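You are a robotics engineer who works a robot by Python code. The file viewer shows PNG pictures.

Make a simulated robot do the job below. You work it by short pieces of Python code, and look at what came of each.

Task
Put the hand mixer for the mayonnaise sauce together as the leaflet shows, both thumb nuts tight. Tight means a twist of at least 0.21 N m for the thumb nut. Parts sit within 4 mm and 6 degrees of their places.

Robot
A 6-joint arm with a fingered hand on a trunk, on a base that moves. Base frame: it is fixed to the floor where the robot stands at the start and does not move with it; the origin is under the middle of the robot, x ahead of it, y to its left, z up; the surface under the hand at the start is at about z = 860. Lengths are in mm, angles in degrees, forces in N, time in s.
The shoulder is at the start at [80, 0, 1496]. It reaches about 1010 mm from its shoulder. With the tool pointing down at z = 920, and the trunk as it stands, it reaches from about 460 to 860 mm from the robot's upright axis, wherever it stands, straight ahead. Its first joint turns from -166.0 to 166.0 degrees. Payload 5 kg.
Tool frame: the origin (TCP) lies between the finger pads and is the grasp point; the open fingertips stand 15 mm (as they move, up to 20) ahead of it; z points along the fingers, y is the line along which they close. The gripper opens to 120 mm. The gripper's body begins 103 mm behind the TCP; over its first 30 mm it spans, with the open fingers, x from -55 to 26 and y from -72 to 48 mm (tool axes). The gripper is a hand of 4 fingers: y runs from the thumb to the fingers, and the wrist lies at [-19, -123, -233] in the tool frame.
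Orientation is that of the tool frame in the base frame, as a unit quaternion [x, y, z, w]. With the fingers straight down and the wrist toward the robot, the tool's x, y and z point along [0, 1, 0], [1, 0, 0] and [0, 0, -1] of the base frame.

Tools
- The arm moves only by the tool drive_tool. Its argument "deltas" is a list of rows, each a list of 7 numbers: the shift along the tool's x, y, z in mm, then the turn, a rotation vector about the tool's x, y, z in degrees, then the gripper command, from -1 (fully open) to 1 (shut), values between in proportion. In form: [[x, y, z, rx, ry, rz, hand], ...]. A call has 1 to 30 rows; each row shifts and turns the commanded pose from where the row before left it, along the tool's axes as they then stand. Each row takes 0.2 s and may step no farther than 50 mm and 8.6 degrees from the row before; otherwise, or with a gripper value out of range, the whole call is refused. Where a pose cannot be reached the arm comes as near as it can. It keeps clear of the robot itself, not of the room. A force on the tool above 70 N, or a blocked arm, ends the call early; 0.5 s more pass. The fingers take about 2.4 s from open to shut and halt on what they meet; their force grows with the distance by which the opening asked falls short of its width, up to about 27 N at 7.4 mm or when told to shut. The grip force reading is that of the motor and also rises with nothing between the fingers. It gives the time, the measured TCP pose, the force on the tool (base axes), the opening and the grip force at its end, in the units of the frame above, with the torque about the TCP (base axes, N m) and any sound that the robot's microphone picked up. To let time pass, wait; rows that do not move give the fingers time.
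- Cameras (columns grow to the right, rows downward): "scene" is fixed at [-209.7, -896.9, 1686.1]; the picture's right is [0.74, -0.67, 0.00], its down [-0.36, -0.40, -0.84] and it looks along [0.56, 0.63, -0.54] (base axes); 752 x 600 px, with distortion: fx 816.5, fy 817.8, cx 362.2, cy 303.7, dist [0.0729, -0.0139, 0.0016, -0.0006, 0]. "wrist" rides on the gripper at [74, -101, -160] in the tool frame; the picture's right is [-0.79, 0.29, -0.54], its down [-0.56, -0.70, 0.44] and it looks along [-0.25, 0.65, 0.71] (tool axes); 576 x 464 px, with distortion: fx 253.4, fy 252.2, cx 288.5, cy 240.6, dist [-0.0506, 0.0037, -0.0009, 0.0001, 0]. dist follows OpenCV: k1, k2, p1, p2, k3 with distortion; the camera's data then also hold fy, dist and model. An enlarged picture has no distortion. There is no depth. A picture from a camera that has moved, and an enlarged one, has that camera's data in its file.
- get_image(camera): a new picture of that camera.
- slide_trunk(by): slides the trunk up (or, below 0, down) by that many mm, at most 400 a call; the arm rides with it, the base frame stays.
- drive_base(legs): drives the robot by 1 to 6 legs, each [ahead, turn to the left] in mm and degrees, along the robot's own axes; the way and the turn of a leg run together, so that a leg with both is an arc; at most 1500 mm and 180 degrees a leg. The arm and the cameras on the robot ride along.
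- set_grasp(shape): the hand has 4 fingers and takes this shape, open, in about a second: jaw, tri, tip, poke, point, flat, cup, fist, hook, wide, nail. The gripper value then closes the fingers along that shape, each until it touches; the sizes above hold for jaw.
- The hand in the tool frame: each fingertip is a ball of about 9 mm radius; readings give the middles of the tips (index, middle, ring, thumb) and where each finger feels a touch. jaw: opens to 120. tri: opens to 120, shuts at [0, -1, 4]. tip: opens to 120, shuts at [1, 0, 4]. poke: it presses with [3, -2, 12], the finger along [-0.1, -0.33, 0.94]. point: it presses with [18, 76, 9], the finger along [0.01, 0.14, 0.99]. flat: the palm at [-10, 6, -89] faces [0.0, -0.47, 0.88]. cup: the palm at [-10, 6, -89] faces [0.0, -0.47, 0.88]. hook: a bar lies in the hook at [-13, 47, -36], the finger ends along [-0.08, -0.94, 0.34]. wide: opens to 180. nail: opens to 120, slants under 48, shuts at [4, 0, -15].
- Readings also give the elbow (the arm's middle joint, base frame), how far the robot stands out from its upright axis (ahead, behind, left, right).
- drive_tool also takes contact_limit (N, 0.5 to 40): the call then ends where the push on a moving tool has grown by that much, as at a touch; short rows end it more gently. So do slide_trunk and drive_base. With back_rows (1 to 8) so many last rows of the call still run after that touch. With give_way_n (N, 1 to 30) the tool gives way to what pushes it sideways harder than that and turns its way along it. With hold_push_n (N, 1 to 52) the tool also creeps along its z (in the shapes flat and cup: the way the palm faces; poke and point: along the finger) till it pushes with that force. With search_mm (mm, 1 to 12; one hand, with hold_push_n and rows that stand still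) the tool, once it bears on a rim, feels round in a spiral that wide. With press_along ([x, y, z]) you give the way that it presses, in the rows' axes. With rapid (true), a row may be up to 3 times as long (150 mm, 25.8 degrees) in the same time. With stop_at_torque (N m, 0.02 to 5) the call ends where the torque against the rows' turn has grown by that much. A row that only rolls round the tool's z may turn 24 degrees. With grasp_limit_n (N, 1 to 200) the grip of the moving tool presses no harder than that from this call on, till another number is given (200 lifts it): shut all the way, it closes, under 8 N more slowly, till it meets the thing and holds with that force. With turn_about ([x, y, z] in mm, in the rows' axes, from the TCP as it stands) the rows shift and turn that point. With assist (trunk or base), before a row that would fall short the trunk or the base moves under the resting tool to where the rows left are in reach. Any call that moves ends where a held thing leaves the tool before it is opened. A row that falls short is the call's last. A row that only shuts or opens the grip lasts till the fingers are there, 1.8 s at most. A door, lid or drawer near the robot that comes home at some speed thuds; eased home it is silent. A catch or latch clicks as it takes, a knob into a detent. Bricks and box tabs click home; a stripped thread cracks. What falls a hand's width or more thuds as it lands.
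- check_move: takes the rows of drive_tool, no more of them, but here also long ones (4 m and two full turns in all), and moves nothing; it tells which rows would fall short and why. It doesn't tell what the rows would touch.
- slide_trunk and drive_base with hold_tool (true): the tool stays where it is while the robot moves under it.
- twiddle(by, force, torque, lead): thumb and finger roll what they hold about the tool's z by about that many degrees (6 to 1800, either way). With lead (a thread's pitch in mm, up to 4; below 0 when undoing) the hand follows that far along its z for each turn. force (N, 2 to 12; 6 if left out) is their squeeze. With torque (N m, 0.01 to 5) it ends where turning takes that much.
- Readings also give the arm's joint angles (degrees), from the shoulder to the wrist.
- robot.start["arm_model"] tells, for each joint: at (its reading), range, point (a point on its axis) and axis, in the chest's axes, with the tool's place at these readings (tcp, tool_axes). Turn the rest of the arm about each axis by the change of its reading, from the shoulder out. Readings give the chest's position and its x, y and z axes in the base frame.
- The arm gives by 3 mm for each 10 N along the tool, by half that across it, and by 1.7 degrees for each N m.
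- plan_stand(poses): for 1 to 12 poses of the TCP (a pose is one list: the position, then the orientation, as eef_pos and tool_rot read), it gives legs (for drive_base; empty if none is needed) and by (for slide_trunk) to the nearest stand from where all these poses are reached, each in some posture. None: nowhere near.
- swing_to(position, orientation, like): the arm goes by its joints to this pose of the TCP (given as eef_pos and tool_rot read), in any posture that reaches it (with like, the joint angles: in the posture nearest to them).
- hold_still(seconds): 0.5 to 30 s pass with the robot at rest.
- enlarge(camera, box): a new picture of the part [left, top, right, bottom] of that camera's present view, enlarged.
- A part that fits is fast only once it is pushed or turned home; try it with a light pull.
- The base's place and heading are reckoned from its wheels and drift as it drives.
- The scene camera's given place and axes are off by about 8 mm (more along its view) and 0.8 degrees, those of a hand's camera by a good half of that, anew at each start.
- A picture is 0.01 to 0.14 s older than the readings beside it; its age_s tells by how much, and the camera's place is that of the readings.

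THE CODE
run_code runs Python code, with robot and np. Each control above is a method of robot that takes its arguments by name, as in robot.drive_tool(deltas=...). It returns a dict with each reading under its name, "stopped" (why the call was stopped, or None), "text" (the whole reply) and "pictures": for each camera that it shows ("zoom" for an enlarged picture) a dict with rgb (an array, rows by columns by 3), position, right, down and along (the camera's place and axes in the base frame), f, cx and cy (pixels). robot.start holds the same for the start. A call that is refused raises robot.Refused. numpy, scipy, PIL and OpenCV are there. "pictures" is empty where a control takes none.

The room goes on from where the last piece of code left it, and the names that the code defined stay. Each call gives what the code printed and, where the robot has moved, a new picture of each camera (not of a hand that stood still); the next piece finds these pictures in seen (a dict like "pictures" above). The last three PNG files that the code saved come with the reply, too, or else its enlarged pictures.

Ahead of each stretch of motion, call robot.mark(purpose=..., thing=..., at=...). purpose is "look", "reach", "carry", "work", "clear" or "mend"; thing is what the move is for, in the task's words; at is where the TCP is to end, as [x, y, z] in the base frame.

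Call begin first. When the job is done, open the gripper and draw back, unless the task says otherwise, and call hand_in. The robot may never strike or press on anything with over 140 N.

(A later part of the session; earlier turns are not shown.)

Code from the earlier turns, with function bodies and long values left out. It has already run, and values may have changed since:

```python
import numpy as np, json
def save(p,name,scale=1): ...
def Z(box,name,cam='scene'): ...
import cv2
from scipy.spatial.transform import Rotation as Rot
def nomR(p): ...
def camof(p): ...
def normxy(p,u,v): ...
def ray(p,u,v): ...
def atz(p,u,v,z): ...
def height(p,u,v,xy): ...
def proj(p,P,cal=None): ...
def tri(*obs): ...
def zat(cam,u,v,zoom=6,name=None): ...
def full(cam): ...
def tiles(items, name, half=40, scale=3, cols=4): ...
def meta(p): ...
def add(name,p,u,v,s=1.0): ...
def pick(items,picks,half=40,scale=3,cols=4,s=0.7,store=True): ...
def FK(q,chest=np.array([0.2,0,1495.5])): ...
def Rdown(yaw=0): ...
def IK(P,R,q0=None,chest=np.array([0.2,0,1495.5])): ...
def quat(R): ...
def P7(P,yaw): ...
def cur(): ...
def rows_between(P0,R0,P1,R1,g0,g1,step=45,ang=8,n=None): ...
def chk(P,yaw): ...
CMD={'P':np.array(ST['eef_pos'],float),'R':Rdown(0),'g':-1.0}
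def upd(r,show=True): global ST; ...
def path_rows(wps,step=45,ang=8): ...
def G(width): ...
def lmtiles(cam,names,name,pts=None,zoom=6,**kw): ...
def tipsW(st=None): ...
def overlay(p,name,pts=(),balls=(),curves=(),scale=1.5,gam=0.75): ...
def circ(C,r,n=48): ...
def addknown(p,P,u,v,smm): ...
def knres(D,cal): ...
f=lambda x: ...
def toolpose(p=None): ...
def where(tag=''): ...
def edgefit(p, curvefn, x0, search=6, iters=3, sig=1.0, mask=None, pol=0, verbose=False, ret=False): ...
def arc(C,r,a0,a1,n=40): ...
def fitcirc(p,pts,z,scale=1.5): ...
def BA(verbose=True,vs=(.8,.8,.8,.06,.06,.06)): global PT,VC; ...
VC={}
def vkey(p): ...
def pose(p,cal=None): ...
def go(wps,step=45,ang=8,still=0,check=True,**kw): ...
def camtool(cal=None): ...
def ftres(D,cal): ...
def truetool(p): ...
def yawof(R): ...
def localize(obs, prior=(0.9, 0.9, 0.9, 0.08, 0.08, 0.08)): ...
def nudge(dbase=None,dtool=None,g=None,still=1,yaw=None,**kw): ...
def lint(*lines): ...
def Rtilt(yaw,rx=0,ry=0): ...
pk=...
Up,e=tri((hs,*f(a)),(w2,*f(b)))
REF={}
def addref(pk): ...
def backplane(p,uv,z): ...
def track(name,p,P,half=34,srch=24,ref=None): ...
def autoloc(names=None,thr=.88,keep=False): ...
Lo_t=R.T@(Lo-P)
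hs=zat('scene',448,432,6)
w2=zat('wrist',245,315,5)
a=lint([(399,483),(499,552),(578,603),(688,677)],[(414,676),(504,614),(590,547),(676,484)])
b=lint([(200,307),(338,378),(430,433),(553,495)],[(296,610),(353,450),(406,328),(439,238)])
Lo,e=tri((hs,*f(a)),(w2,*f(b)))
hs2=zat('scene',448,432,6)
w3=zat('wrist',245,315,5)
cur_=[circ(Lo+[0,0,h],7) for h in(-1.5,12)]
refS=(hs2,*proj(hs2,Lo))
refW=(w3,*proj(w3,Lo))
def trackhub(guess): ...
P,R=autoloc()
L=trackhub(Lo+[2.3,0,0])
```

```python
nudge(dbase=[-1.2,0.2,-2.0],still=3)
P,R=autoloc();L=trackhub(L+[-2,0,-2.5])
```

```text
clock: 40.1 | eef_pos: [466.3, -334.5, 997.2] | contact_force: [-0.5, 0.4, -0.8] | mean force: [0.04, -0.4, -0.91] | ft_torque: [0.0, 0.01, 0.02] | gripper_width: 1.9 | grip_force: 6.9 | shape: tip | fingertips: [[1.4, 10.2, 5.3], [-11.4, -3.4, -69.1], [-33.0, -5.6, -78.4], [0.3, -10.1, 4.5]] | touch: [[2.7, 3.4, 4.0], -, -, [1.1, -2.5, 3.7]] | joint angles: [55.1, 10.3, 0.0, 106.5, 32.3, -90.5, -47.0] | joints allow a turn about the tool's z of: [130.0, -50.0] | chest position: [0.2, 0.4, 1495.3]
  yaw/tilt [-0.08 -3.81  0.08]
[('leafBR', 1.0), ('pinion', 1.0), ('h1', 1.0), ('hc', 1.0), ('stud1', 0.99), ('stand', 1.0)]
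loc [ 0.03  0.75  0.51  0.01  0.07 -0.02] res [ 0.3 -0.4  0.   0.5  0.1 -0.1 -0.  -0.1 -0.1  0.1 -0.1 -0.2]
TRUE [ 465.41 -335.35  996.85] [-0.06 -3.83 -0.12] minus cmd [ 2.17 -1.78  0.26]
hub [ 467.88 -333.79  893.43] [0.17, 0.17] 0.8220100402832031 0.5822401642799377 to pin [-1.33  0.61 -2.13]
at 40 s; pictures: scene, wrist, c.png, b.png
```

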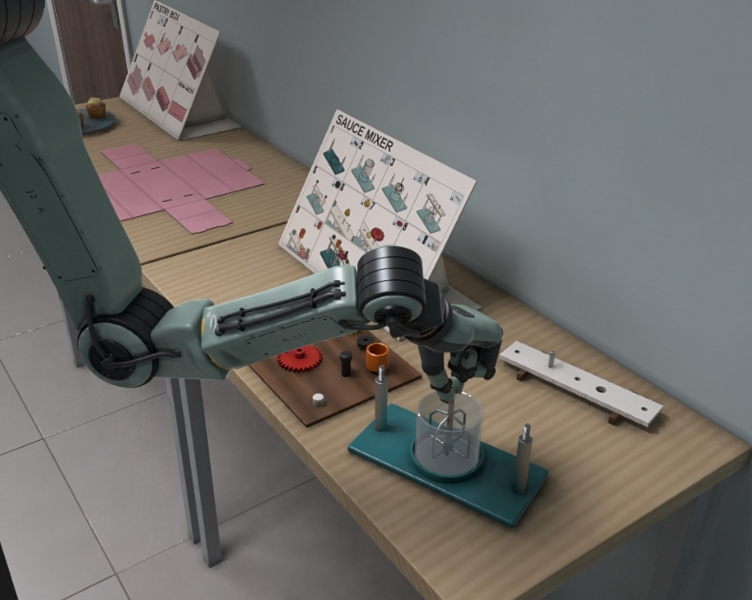

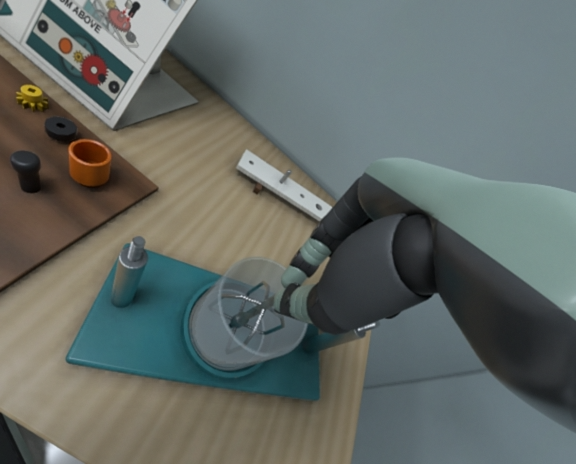

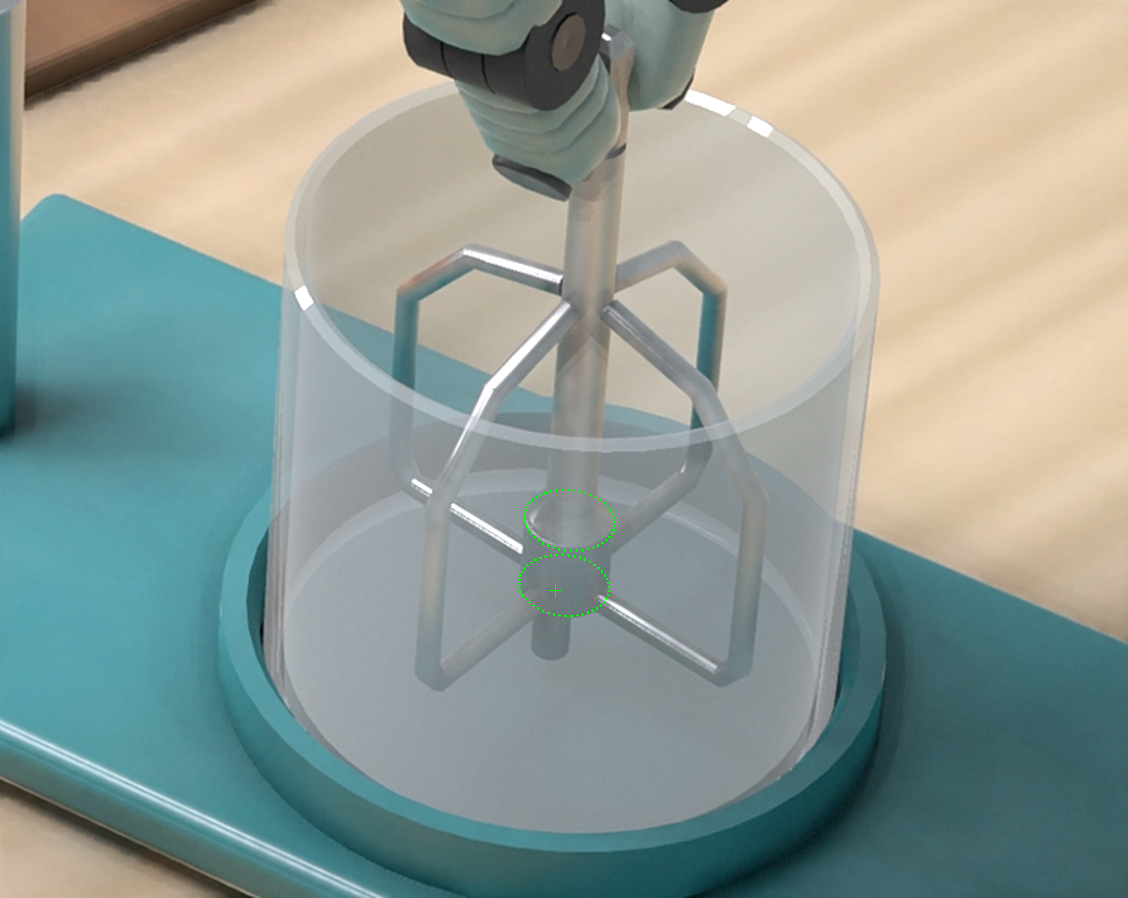

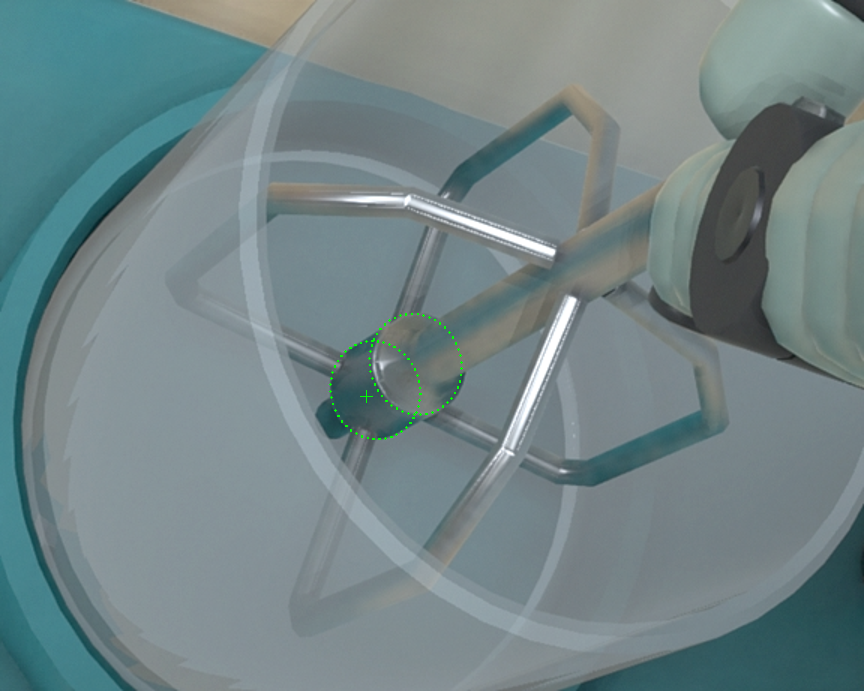

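```python
p0=CMD['P'].copy()
go([(p0+[-1.1,0.8,-0.5],None),(p0+[-1.1,0.8,-16],None,None,2.0)],contact_limit=2.5,check=False)
P,R=autoloc()
hs=zat('scene',448,432,6);overlay(hs,'c.png',curves=[circ([466.55,-333.2,878+h],7) for h in(0,13.5)]);w2=zat('wrist',245,315,5);overlay(w2,'b.png',curves=[circ([466.55,-333.2,878+h],7) for h in(0,13.5)])
```

```text
clock: 42.6 | eef_pos: [464.1, -333.9, 984.2] | contact_force: [-0.1, -1.2, 0.2] | ft_torque: [-0.02, 0.0, -0.02] | gripper_width: 3.7 | grip_force: 6.7 | shape: tip | fingertips: [[1.4, 10.2, 5.3], [-11.4, -3.4, -69.1], [-33.0, -5.6, -78.4], [1.0, -9.4, 2.8]] | touch: [[2.4, 4.2, 4.0], -, -, [1.3, -3.0, 4.2]] | joint angles: [55.2, 9.6, 0.0, 105.3, 32.4, -88.7, -48.2] | joints allow a turn about the tool's z of: [130.0, -50.0] | chest position: [0.0, 0.5, 1495.3] | stopped in row 9: the force on the tool changed by as much as was asked; the commanded pose now lies on the row's line, as far along as the tool got
  yaw/tilt [-0.08 -3.81  0.08]
[('leafBR', 0.99), ('pinion', 0.99), ('h1', 1.0), ('hc', 1.0), ('stud1', 0.98), ('stand', 1.0)]
loc [-0.52 -0.1  -0.26  0.04  0.   -0.05] res [ 0.3 -0.2 -0.1  0.4  0.4  0.2 -0.  -0.  -0.1 -0.1 -0.6 -0.4]
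TRUE [ 464.25 -334.31  983.78] [-0.04 -3.85 -0.13] minus cmd [ 0.15 -0.41 -0.42]
at 43 s; pictures: scene, wrist, c.png, b.png
```

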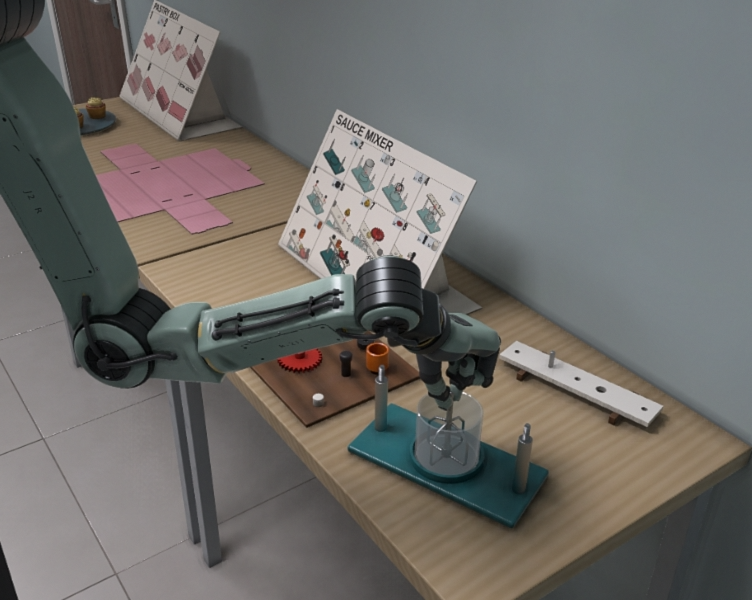

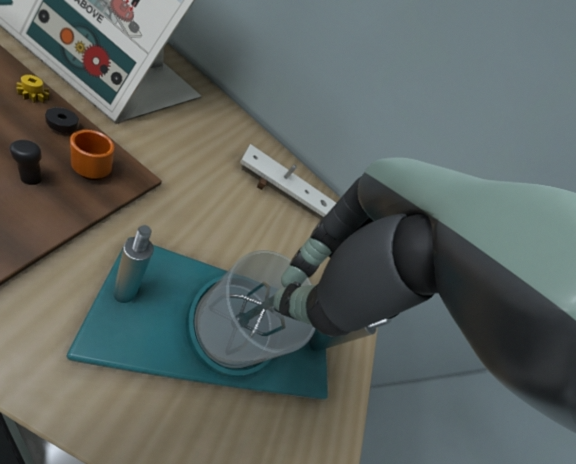

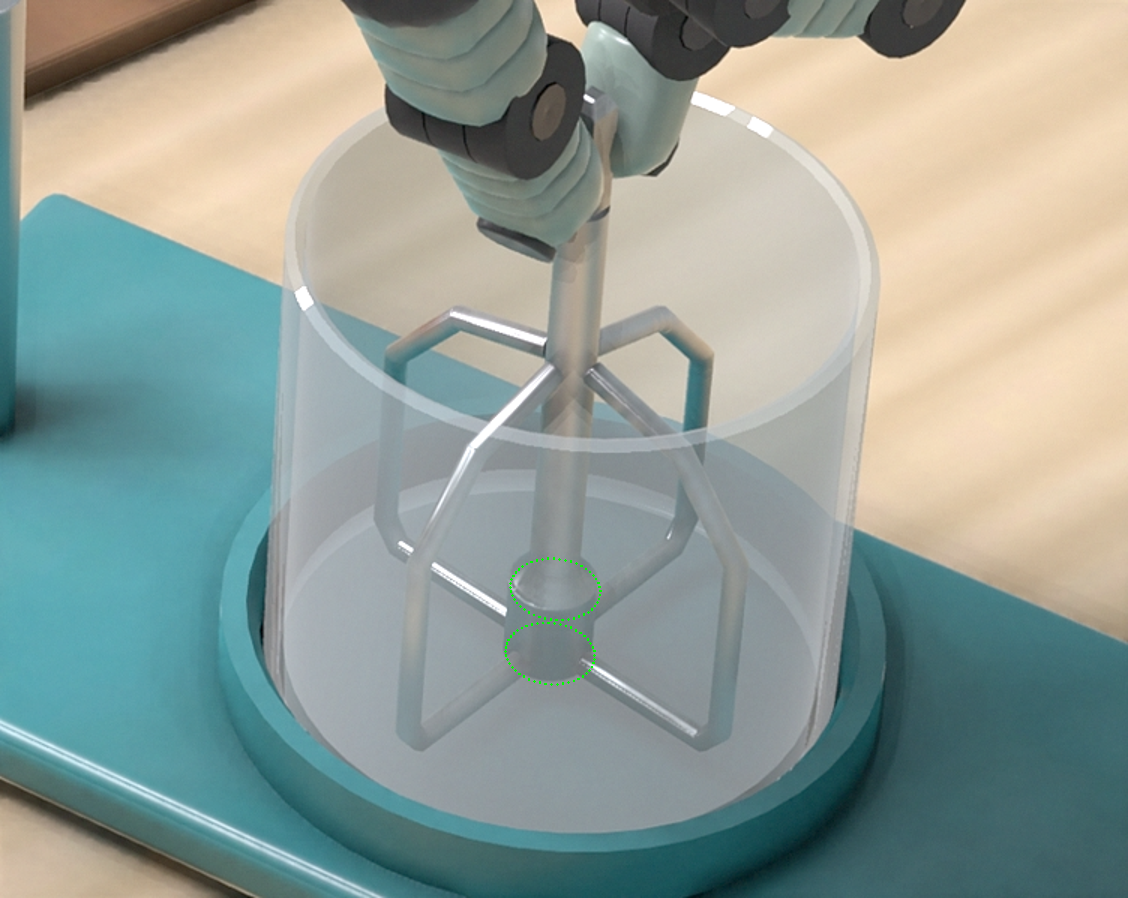

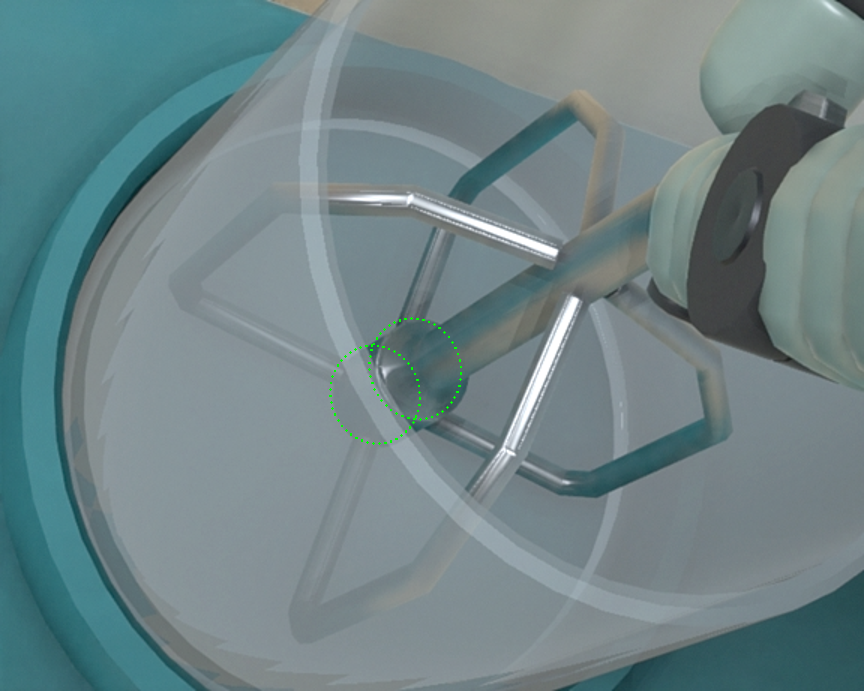

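```python
CMD['P']=np.array([462.15,-332.8,984.0])
robot.mark(purpose='clear',thing='beater',at=[470,-335,1030])
r=robot.drive_tool(deltas=[[0,0,0,0,0,0,G(w)] for w in(10,20,32)]);upd(r);CMD['g']=G(32)
go([((463,-333,1008),None,G(40),24),((480,-336,1030),0,G(50),28)])
robot.mark(purpose='reach',thing='bridge',at=[745,-354,882])
upd(robot.set_grasp(shape='tri'));CMD['g']=-1.0
yb=np.degrees(np.arctan2(*(PT['h2']-PT['h1'])[[0,1]]*[1,-1]));ys=np.degrees(np.arctan2(*(PT['stud2']-PT['stud1'])[[0,1]]*[1,-1]));print(yb,ys,(PT['h1']+PT['h2'])/2,PT['hc'])
for dz in(0,-60,-80,-100):
    ch=np.array([.2,0,1495.5+dz])
    print(dz,[ (n,np.round(IK(np.array(P),Rdown(y),chest=ch)[0][[3,5]]),IK(np.array(P),Rdown(y),chest=ch)[1]) for n,P,y in[('br',(745,-354,882),7),('place',(466,-333,1020),14.4),('nut1',(439,-227,1020),0),('nut1',(439,-227,1020),-20),('knob',(452,-280,1060),0),('knob',(452,-280,1060),-25)]])
go([((745,-354,1010),yb,G(85))])
hs=zat('scene',450,420,5);overlay(hs,'c.png',pts=[[466.5,-333.2,991.5]])
```

```text
clock: 45.0 | eef_pos: [464.1, -334.0, 983.9] | contact_force: [-0.1, 0.0, 0.1] | mean force: [0.02, 0.01, 0.07] | ft_torque: [0.04, 0.01, -0.02] | gripper_width: 31.7 | grip_force: 0.0 | shape: tip | fingertips: [[0.5, 24.3, 4.7], [-11.3, -3.0, -55.6], [-32.8, -8.1, -65.4], [-0.2, -26.0, 3.5]] | joint angles: [55.2, 9.5, 0.0, 105.3, 32.4, -88.7, -48.2] | joints allow a turn about the tool's z of: [130.0, -50.0] | chest position: [0.0, 0.4, 1495.3]
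  yaw/tilt [-0.08 -3.81  0.08]
clock: 46.4 | eef_pos: [482.0, -337.0, 1031.6] | contact_force: [-0.1, -0.3, 0.5] | ft_torque: [0.02, -0.04, 0.02] | gripper_width: 45.3 | grip_force: 0.1 | shape: tip | fingertips: [[0.1, 33.3, 5.1], [-11.3, -3.0, -55.6], [-32.8, -8.1, -65.4], [-0.5, -35.2, 4.1]] | joint angles: [51.8, 15.3, 0.0, 107.4, 28.2, -96.8, -41.8] | joints allow a turn about the tool's z of: [120.0, -40.0] | chest position: [0.6, 0.4, 1495.1]
  yaw/tilt [-0.16  0.   -0.16]
clock: 47.3 | eef_pos: [481.2, -337.8, 1030.6] | contact_force: [-0.1, 0.3, -0.3] | ft_torque: [0.0, -0.02, 0.01] | gripper_width: 112.2 | grip_force: 0.2 | shape: tri | fingertips: [[10.5, 68.8, 4.4], [-10.7, 65.0, 5.2], [-32.8, -8.1, -65.4], [0.4, -67.6, 2.6]] | joint angles: [51.9, 15.3, 0.0, 107.6, 28.2, -96.8, -41.8] | chest position: [0.2, 0.3, 1495.1]
  yaw/tilt [-0.16  0.   -0.16]
7.093542081789332 14.388631836633131 [ 745.11 -353.89  881.9 ] [ 745.   -353.74  881.9 ]
0 [('br', array([ 12., -42.]), 16.1), ('place', array([ 103., -102.]), 0.0), ('nut1', array([125., -97.]), 0.0), ('nut1', array([129., -90.]), 0.0), ('knob', array([ 121., -103.]), 0.0), ('knob', array([127., -97.]), 0.0)]
-60 [('br', array([ 30., -55.]), 0.0), ('place', array([ 108., -110.]), 0.0), ('nut1', array([ 131., -107.]), 0.0), ('nut1', array([ 135., -102.]), 0.0), ('knob', array([ 126., -112.]), 0.0), ('knob', array([ 132., -107.]), 0.0)]
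-80 [('br', array([ 37., -60.]), 0.0), ('place', array([ 110., -112.]), 0.0), ('nut1', array([ 132., -110.]), 0.0), ('nut1', array([ 137., -106.]), 0.0), ('knob', array([ 127., -115.]), 0.6), ('knob', array([ 133., -111.]), 0.0)]
-100 [('br', array([ 42., -64.]), 0.0), ('place', array([ 111., -114.]), 0.0), ('nut1', array([ 134., -113.]), 0.0), ('nut1', array([ 138., -110.]), 0.0), ('knob', array([ 128., -115.]), 12.4), ('knob', array([ 134., -115.]), 0.0)]
clock: 51.0 | eef_pos: [745.3, -355.3, 1010.1] | contact_force: [-0.1, -0.4, 0.9] | ft_torque: [-0.03, 0.01, -0.02] | gripper_width: 86.7 | grip_force: 0.0 | shape: tri | fingertips: [[10.7, 51.8, 5.0], [-10.4, 52.0, 5.3], [-33.3, -7.4, -65.8], [0.1, -52.6, 4.0]] | joint angles: [35.4, 48.3, 0.0, 46.5, 25.8, -68.2, -46.6] | joints allow a turn about the tool's z of: [100.0, -10.0] | chest position: [0.2, 0.5, 1495.8]
  yaw/tilt [0.   0.32 7.22]
at 51 s; pictures: scene, wrist, c.png
```

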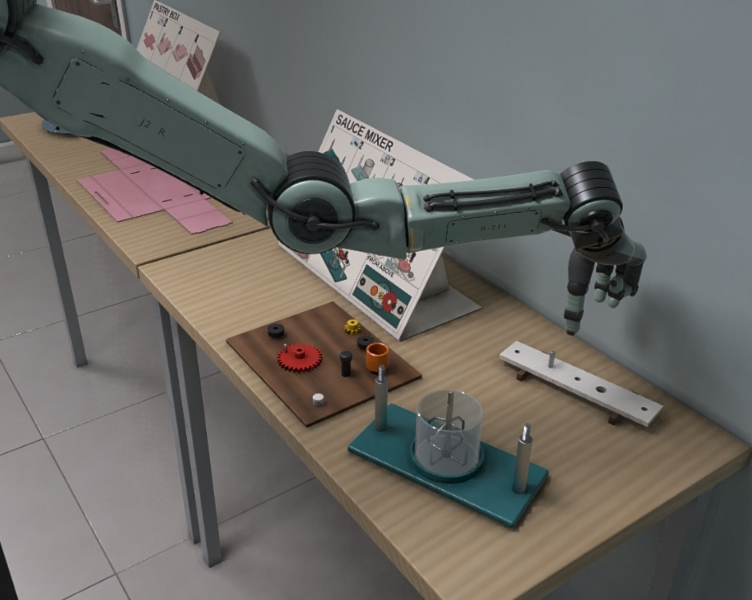

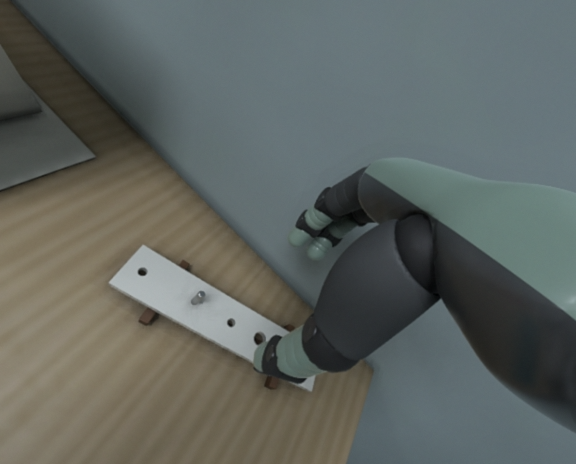

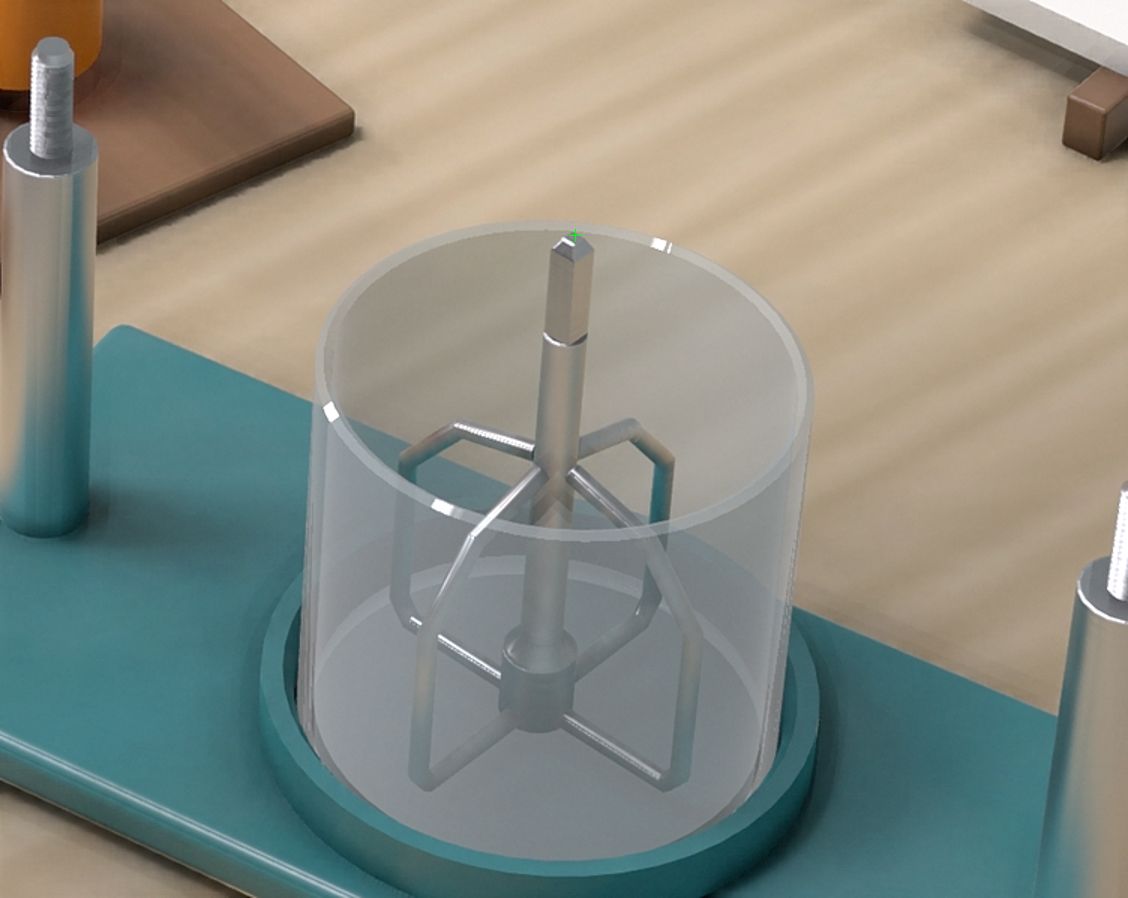

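```python
iw=lmtiles('wrist',['stand','h1','hc','hf','k1','k2','k4','axle'],'a.png',half=50,scale=2)
wz=zat('wrist',190,295,3);overlay(wz,'b.png')
ps=zat('scene',527,437,6);overlay(ps,'c.png',curves=[circ([*PT['stud2'][:2],963.3],9),circ([*PT['stud2'][:2],987.2],2.9),circ([*PT['stud2'][:2],985.5],4)])
```

```text
at 51 s; pictures: a.png, b.png, c.png
```

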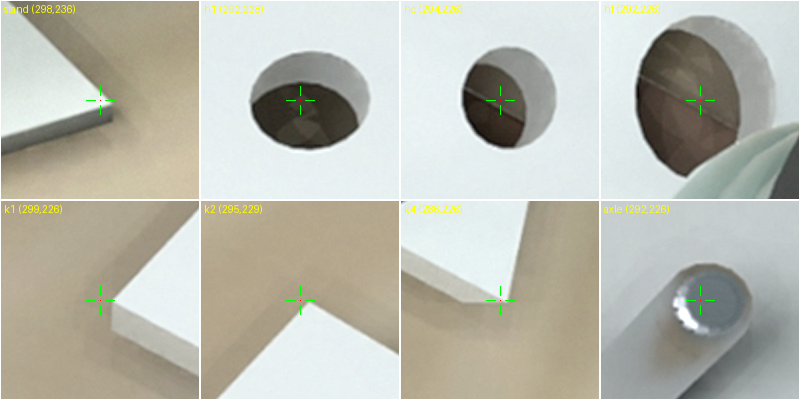

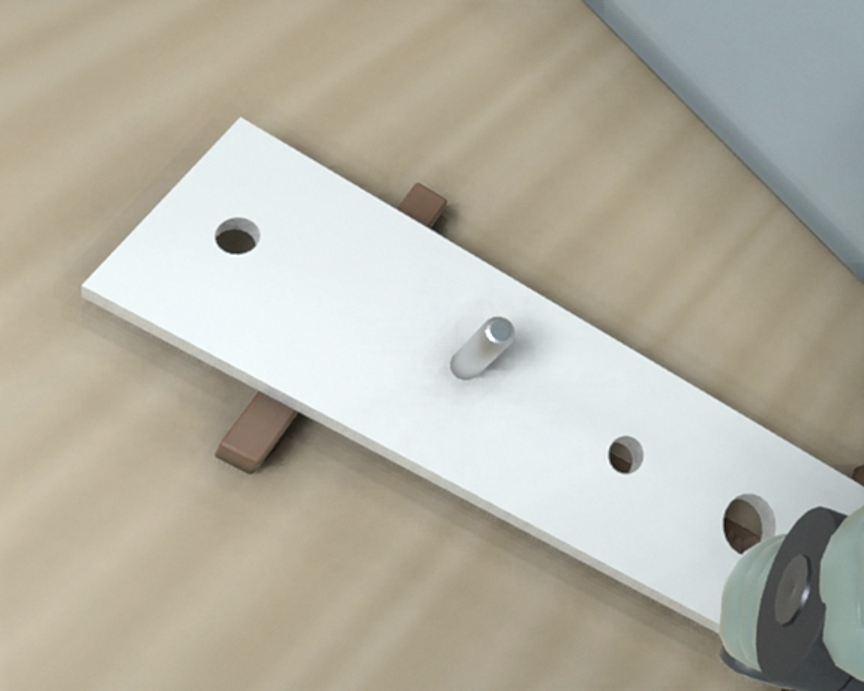

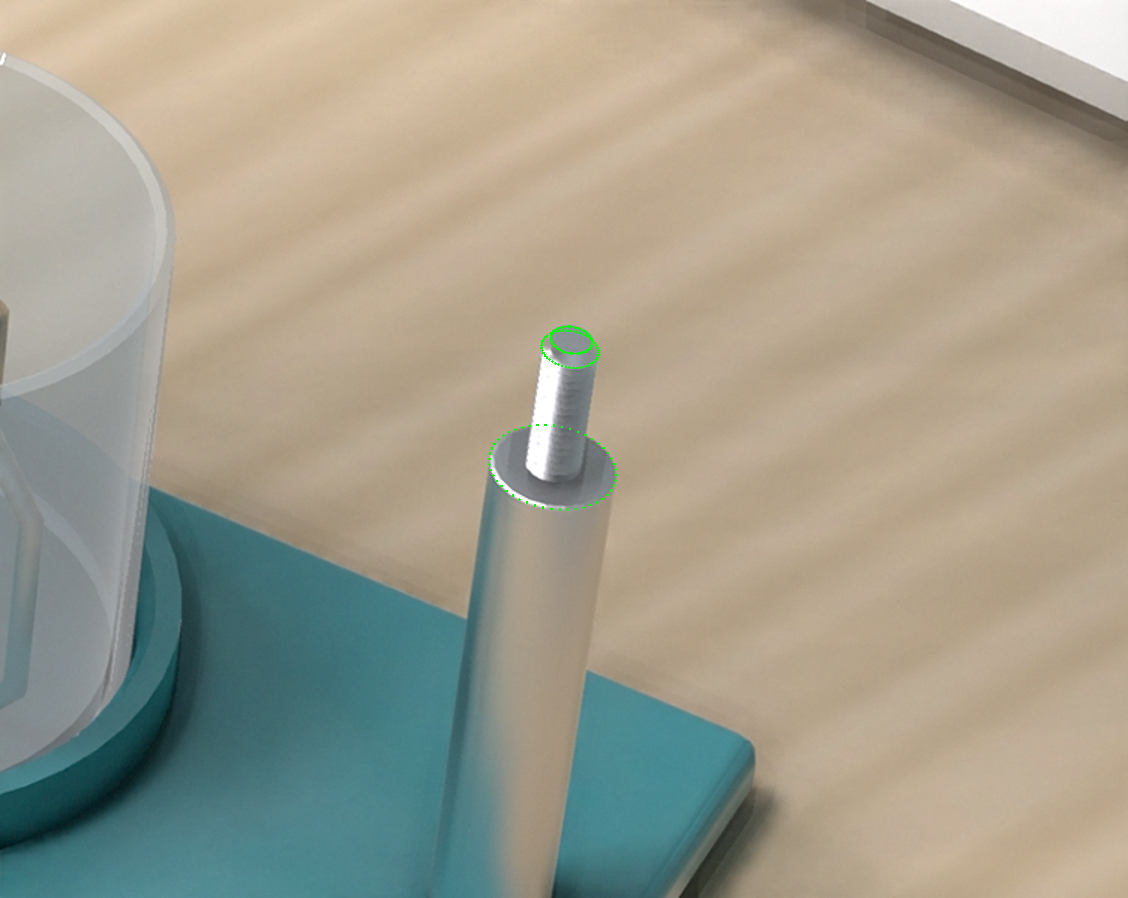

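```python
pk=pick(iw,dict(stand=(113,104),h1=(310,100),hc=(509,97),k1=(113,302),k2=(309,301),k4=(508,302),axle=(713,300)),half=50,scale=2);addref(pk)
BA(False);print({k:PT[k] for k in('h1','hc','hf','h2','k1','k2','k3','k4','axle','stud1','stud2')})
for k in('h1','hc'):
    p,u,v=pk[k];x=edgefit(p,lambda x:[circ([x[0],x[1],PT[k][2]],x[2],60)],[*PT[k][:2],4.6],search=5);print(k,x)
print('edge',atz(wz,f(585),f(0),860),atz(wz,f(863),f(285),860))
P,R=truetool(wz);print(P,yawof(R),P-CMD['P'])
upd(robot.slide_trunk(by=-60));CMD['P']=CMD['P']+[0,0,-60]
go([((745.2,-353.2,900),yb,G(72))],step=26)
P,R=autoloc(['stand','h1','hc','hf','k1','k2','k4','axle'],thr=.8)
```

```text
scene [ 5.29  0.64 13.82 -0.2   0.1  -0.22] [1.5  1.43 1.46 0.06 0.06 0.05]
wrist [-3.25  3.49  3.26 -0.08 -0.27  0.08] [0.39 0.41 0.67 0.06 0.06 0.05]
(366.2, -263.4, 1245.9) [ 0.47 -0.37 -0.02  0.02  0.04 -0.08]
(371.6, -261.5, 1102.0) [ 0.48  0.45 -0.1  -0.04  0.01  0.05]
(371.9, -266.4, 1144.4) [ 0.1  -0.05 -0.28  0.   -0.03  0.01]
(408.5, 238.9, 1172.1) [-0.5  -0.74  0.62  0.02  0.   -0.06]
(412.6, 238.7, 1127.6) [-0.17  0.38 -0.45 -0.02 -0.    0.04]
(446.4, 457.3, 1179.1) [ 0.2  -0.06  0.01  0.01  0.01 -0.03]
(576.0, 304.4, 1317.3) [-0.49  0.06  0.46  0.01 -0.    0.03]
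(638.7, -294.4, 1170.7) [-0.36 -0.   -0.34  0.02 -0.03  0.01]
{'h1': array([ 731.66, -244.87,  881.84]), 'hc': array([ 745.35, -353.92,  881.79]), 'hf': array([ 750.38, -393.78,  881.86]), 'h2': array([ 758.88, -463.33,  881.81]), 'k1': array([ 703.73, -230.22,  881.7 ]), 'k2': array([ 755.38, -223.73,  881.66]), 'k3': array([ 786.76, -477.88,  881.78]), 'k4': array([ 735.67, -484.33,  881.79]), 'axle': array([ 739.73, -306.08,  911.52]), 'stud1': array([ 439.18, -226.94,  987.15]), 'stud2': array([ 493.88, -440.09,  987.11])}
h1 [ 731.69 -244.77    4.71]
hc [ 745.46 -353.86    4.9 ]
edge [ 869.34 -260.55  860.  ] [ 851.07 -397.24  860.  ]
[ 746.23 -354.41 1009.82] [-0.05  0.27  7.16] [ 1.23 -0.41 -0.18]
clock: 52.3 | eef_pos: [747.1, -354.9, 950.9] | contact_force: [-0.8, 0.1, 0.2] | ft_torque: [0.0, -0.03, 0.03] | gripper_width: 86.1 | grip_force: 0.1 | shape: tri | fingertips: [[10.7, 51.8, 5.0], [-10.4, 52.0, 5.3], [-32.9, -8.1, -65.5], [0.1, -52.6, 4.0]] | joint angles: [35.4, 48.3, 0.0, 46.5, 25.9, -68.1, -46.6] | chest position: [0.7, -0.9, 1436.0]
  yaw/tilt [0.   0.16 7.22]
clock: 53.2 | eef_pos: [744.0, -355.3, 900.6] | contact_force: [0.6, 0.5, 0.4] | ft_torque: [0.02, -0.04, 0.0] | gripper_width: 72.5 | grip_force: 0.1 | shape: tri | fingertips: [[10.5, 45.6, 5.2], [-11.2, 45.0, 4.5], [-33.4, -6.8, -66.5], [0.7, -44.9, 4.6]] | joint angles: [35.5, 49.5, 0.0, 35.6, 28.1, -59.6, -51.5] | joints allow a turn about the tool's z of: [90.0, -10.0] | chest position: [0.5, -0.7, 1436.1]
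  yaw/tilt [0.   0.16 7.22]
[('stand', 0.97), ('h1', 0.89), ('hc', 0.94), ('k1', 0.98), ('k2', 1.0), ('k4', 0.95)]
loc [ 0.65  0.72  0.45  0.07 -0.1  -0.04] res [-0.6 -0.1  1.1 -0.1  0.1  0.9 -0.8 -0.3  0.5  0.3 -0.2 -0.7]
TRUE [ 744.42 -354.7   899.77] [0.02 0.23 7.17] minus cmd [-0.78 -1.5  -0.23]
at 53 s; pictures: scene, wrist, 308_zoom.png, 309_zoom.png, 310_zoom.png
```

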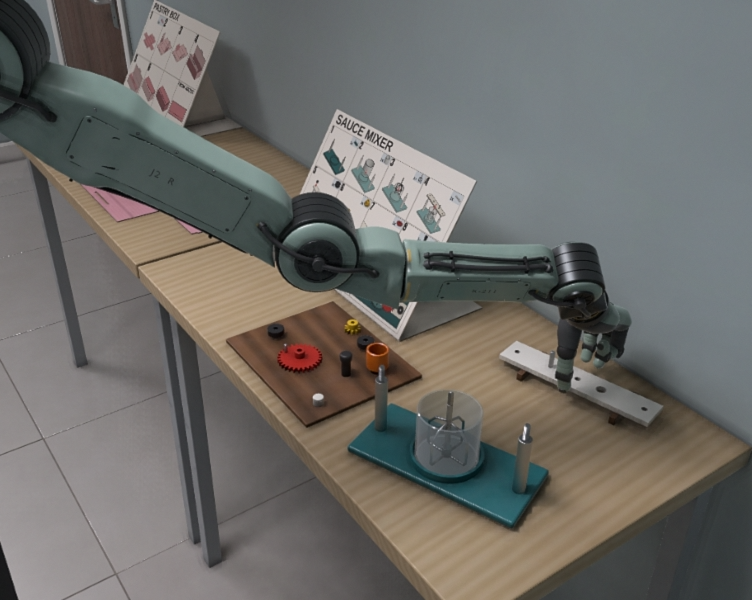

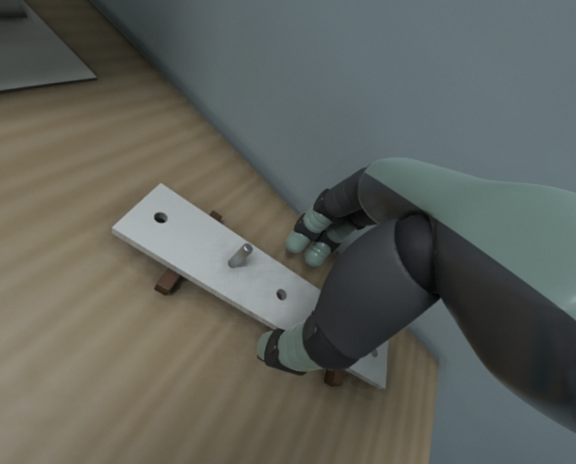

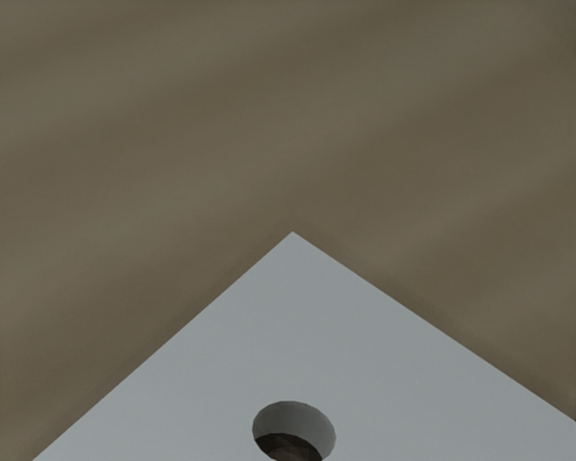

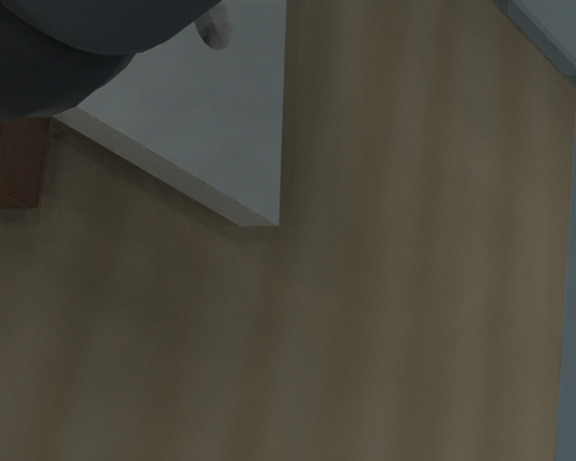

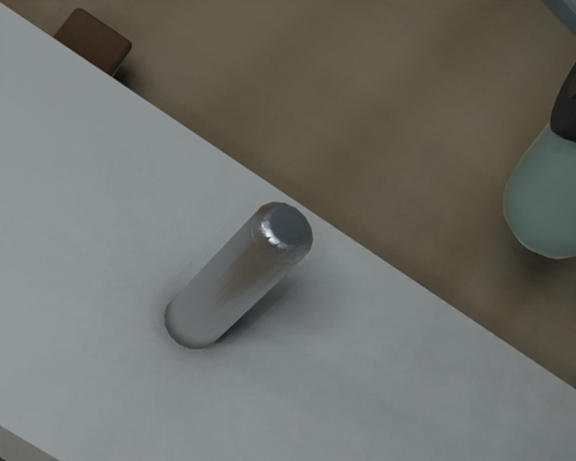

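```python
nudge(dbase=[0.5,3.2,-16.7],g=G(66))
P,R=autoloc(['stand','h1','hc','k1','k2','k4'],thr=.8)
if abs(P[2]-883)<1.6:
    r=robot.drive_tool(deltas=[[0,0,0,0,0,0,1.0]],grasp_limit_n=16);upd(r);CMD['g']=1.0
hs=zat('scene',578,378,6);overlay(hs,'c.png',pts=[PT[k] for k in('h1','h2','hf','hc','axle')])
wz=zat('wrist',215,255,2.5);overlay(wz,'b.png',pts=[PT[k] for k in('h1','k1','k2','hc','axle')])
```

```text
clock: 54.1 | eef_pos: [746.2, -351.7, 882.5] | contact_force: [0.3, 0.9, -0.1] | ft_torque: [-0.01, 0.02, 0.0] | gripper_width: 66.2 | grip_force: 0.1 | shape: tri | fingertips: [[11.5, 42.0, 4.6], [-11.3, 41.8, 5.5], [-32.8, -8.6, -64.5], [0.3, -43.0, 4.0]] | joint angles: [35.2, 50.6, 0.0, 30.6, 29.1, -56.0, -53.4] | joints allow a turn about the tool's z of: [90.0, 0.0] | chest position: [0.4, -0.9, 1436.1]
  yaw/tilt [0.   0.16 7.22]
[('stand', 0.95), ('h1', 0.83), ('hc', 0.9), ('k1', 0.98), ('k2', 1.0), ('k4', 0.91)]
loc [ 0.24  1.11  0.2  -0.   -0.1  -0.07] res [-1.1  0.3  1.4  0.1 -0.   0.2 -0.8 -0.8  0.7  0.5 -0.2 -0.1]
TRUE [ 745.58 -351.21  882.84] [0.01 0.19 7.18] minus cmd [-0.12 -1.21 -0.46]
clock: 55.4 | eef_pos: [744.6, -351.3, 882.8] | contact_force: [-0.3, 0.4, -0.7] | mean force: [0.05, -0.35, 0.0] | ft_torque: [0.01, -0.04, -0.01] | gripper_width: 47.1 | grip_force: 16.2 | shape: tri | fingertips: [[10.5, 31.7, 5.2], [-10.9, 32.2, 3.7], [-32.8, -7.2, -67.9], [-0.3, -33.5, 2.6]] | touch: [[10.5, 24.9, 5.3], [-11.0, 24.9, 4.2], -, [-0.2, -26.6, 2.3]] | joint angles: [35.2, 50.6, 0.0, 30.6, 29.1, -55.9, -53.4] | joints allow a turn about the tool's z of: [90.0, 0.0] | chest position: [0.9, -1.0, 1436.0]
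  yaw/tilt [0.   0.32 7.22]
at 55 s; pictures: scene, wrist, c.png, b.png
```

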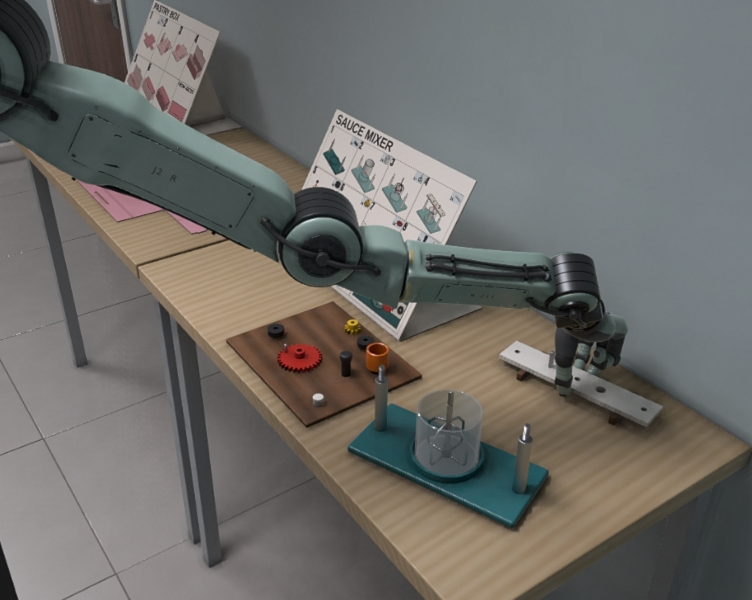

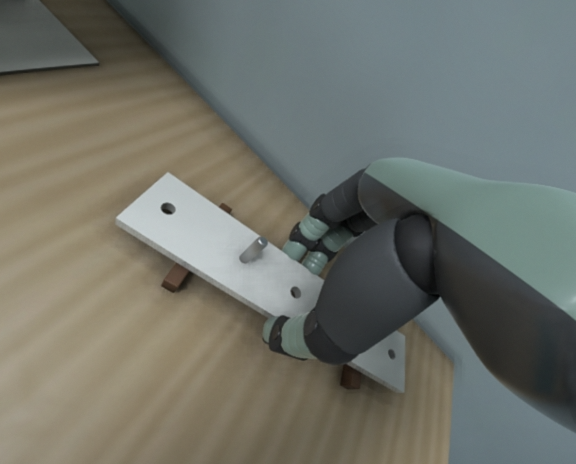

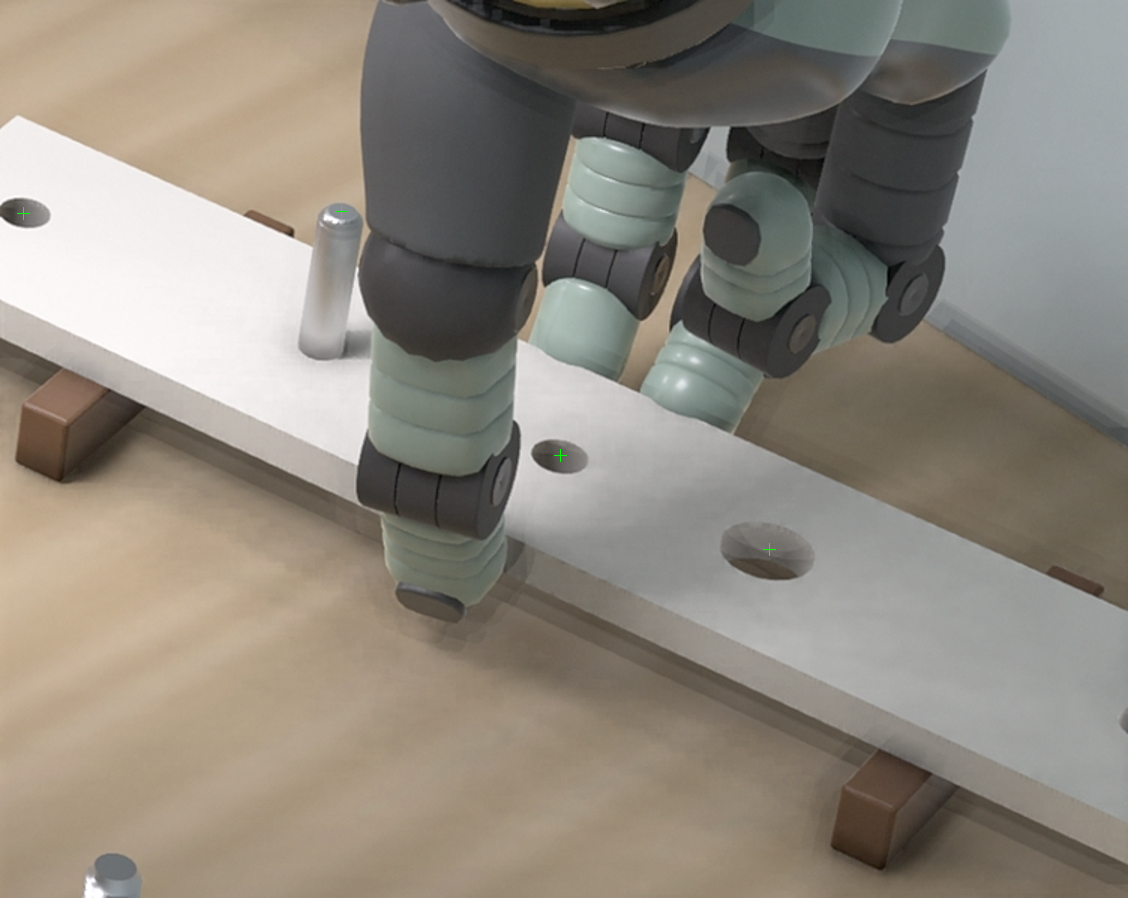

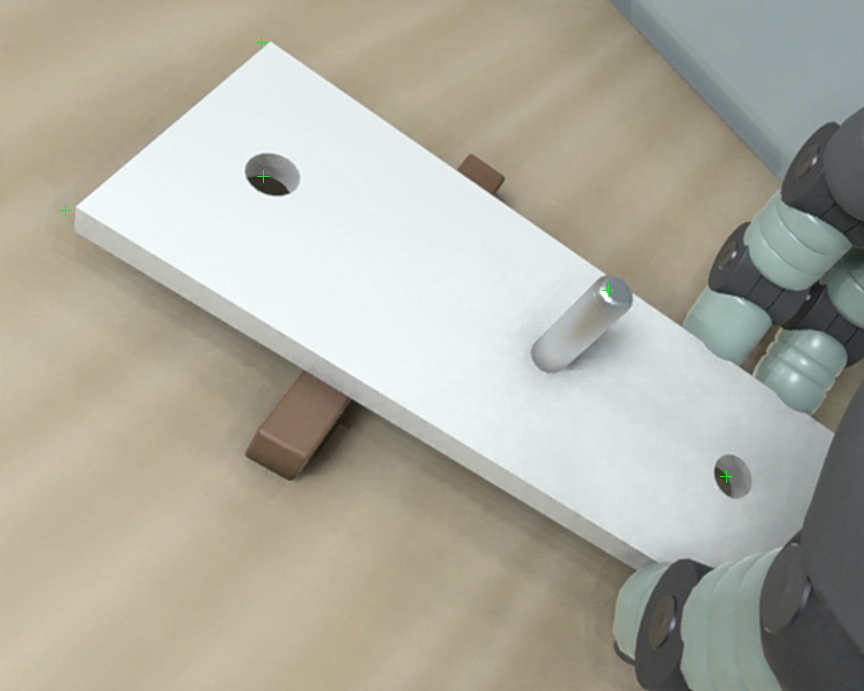

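```python
BM=dict(h1=[110.1,0,0],hc=[0,0,0],hf=[-40.1,0,0],h2=[-110.1,0,0],axle=[48.1,0,29.7],k1=[127.8,26,0],k2=[127.8,-26,0],k3=[-128,-26,0],k4=[-128,26,0])
BM={k:np.array(v,float) for k,v in BM.items()}
BREF={k:list(REF[k]) for k in('h1','hc','hf','k1','k2','k4','axle') if k in REF}
PTold=dict(PT)
for k in BM: REF.pop(k,None)
robot.mark(purpose='carry',thing='bridge',at=[466,-331,975])
p0=CMD['P'].copy()
go([(p0+[0,0,16],None,None,8),(p0+[-15,1,70],8,None,28),((670,-343,1015),10,None,32),((600,-338,1024),12,None,35),((490,-330,1022),ys,None,28),((466,-329.5,1020),ys,None,12),((465.5,-329.5,1007),ys,None,7)],still=1)
P,R=autoloc()
ex={k:P+[0.6,-2.8,-1.0]+Rot.from_euler('z',90+ys,degrees=True).apply(v) for k,v in BM.items()}
iw=lmtiles('wrist',['h1','hc','h2','k1','k2','k4','k3','axle'],'a.png',ex,half=60,scale=2)
isn=lmtiles('scene',['h1','hc','hf','h2','k1','k2','k3','k4'],'b.png',ex,half=60,scale=2)
```

```text
clock: 59.7 | eef_pos: [466.7, -330.1, 1007.6] | contact_force: [0.4, 0.1, -2.0] | ft_torque: [-0.01, 0.01, -0.03] | gripper_width: 46.0 | grip_force: 16.0 | shape: tri | fingertips: [[11.1, 31.6, 4.3], [-11.0, 30.5, 4.8], [-33.7, -4.6, -77.8], [-0.3, -33.5, 2.6]] | touch: [[11.0, 24.5, 4.7], [-10.8, 25.8, 3.7], -, [0.7, -27.9, 3.6]] | joint angles: [54.4, 19.7, 0.0, 107.6, 36.2, -108.3, -51.1] | joints allow a turn about the tool's z of: [120.0, -10.0] | chest position: [0.8, -0.9, 1436.1]
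  yaw/tilt [ 0.24  0.08 14.38]
[('leafBR', 0.99), ('pinion', 1.0), ('stand', 1.0)]
loc [ 0.49 -0.03 -0.21  0.03  0.01 -0.01] res [ 0.9  0.3 -0.5 -0.2 -0.2 -0.2]
TRUE [ 466.82 -330.43 1007.36] [ 0.24  0.01 14.38] minus cmd [ 1.32 -0.93  0.36]
at 60 s; pictures: scene, wrist, a.png, b.png
```

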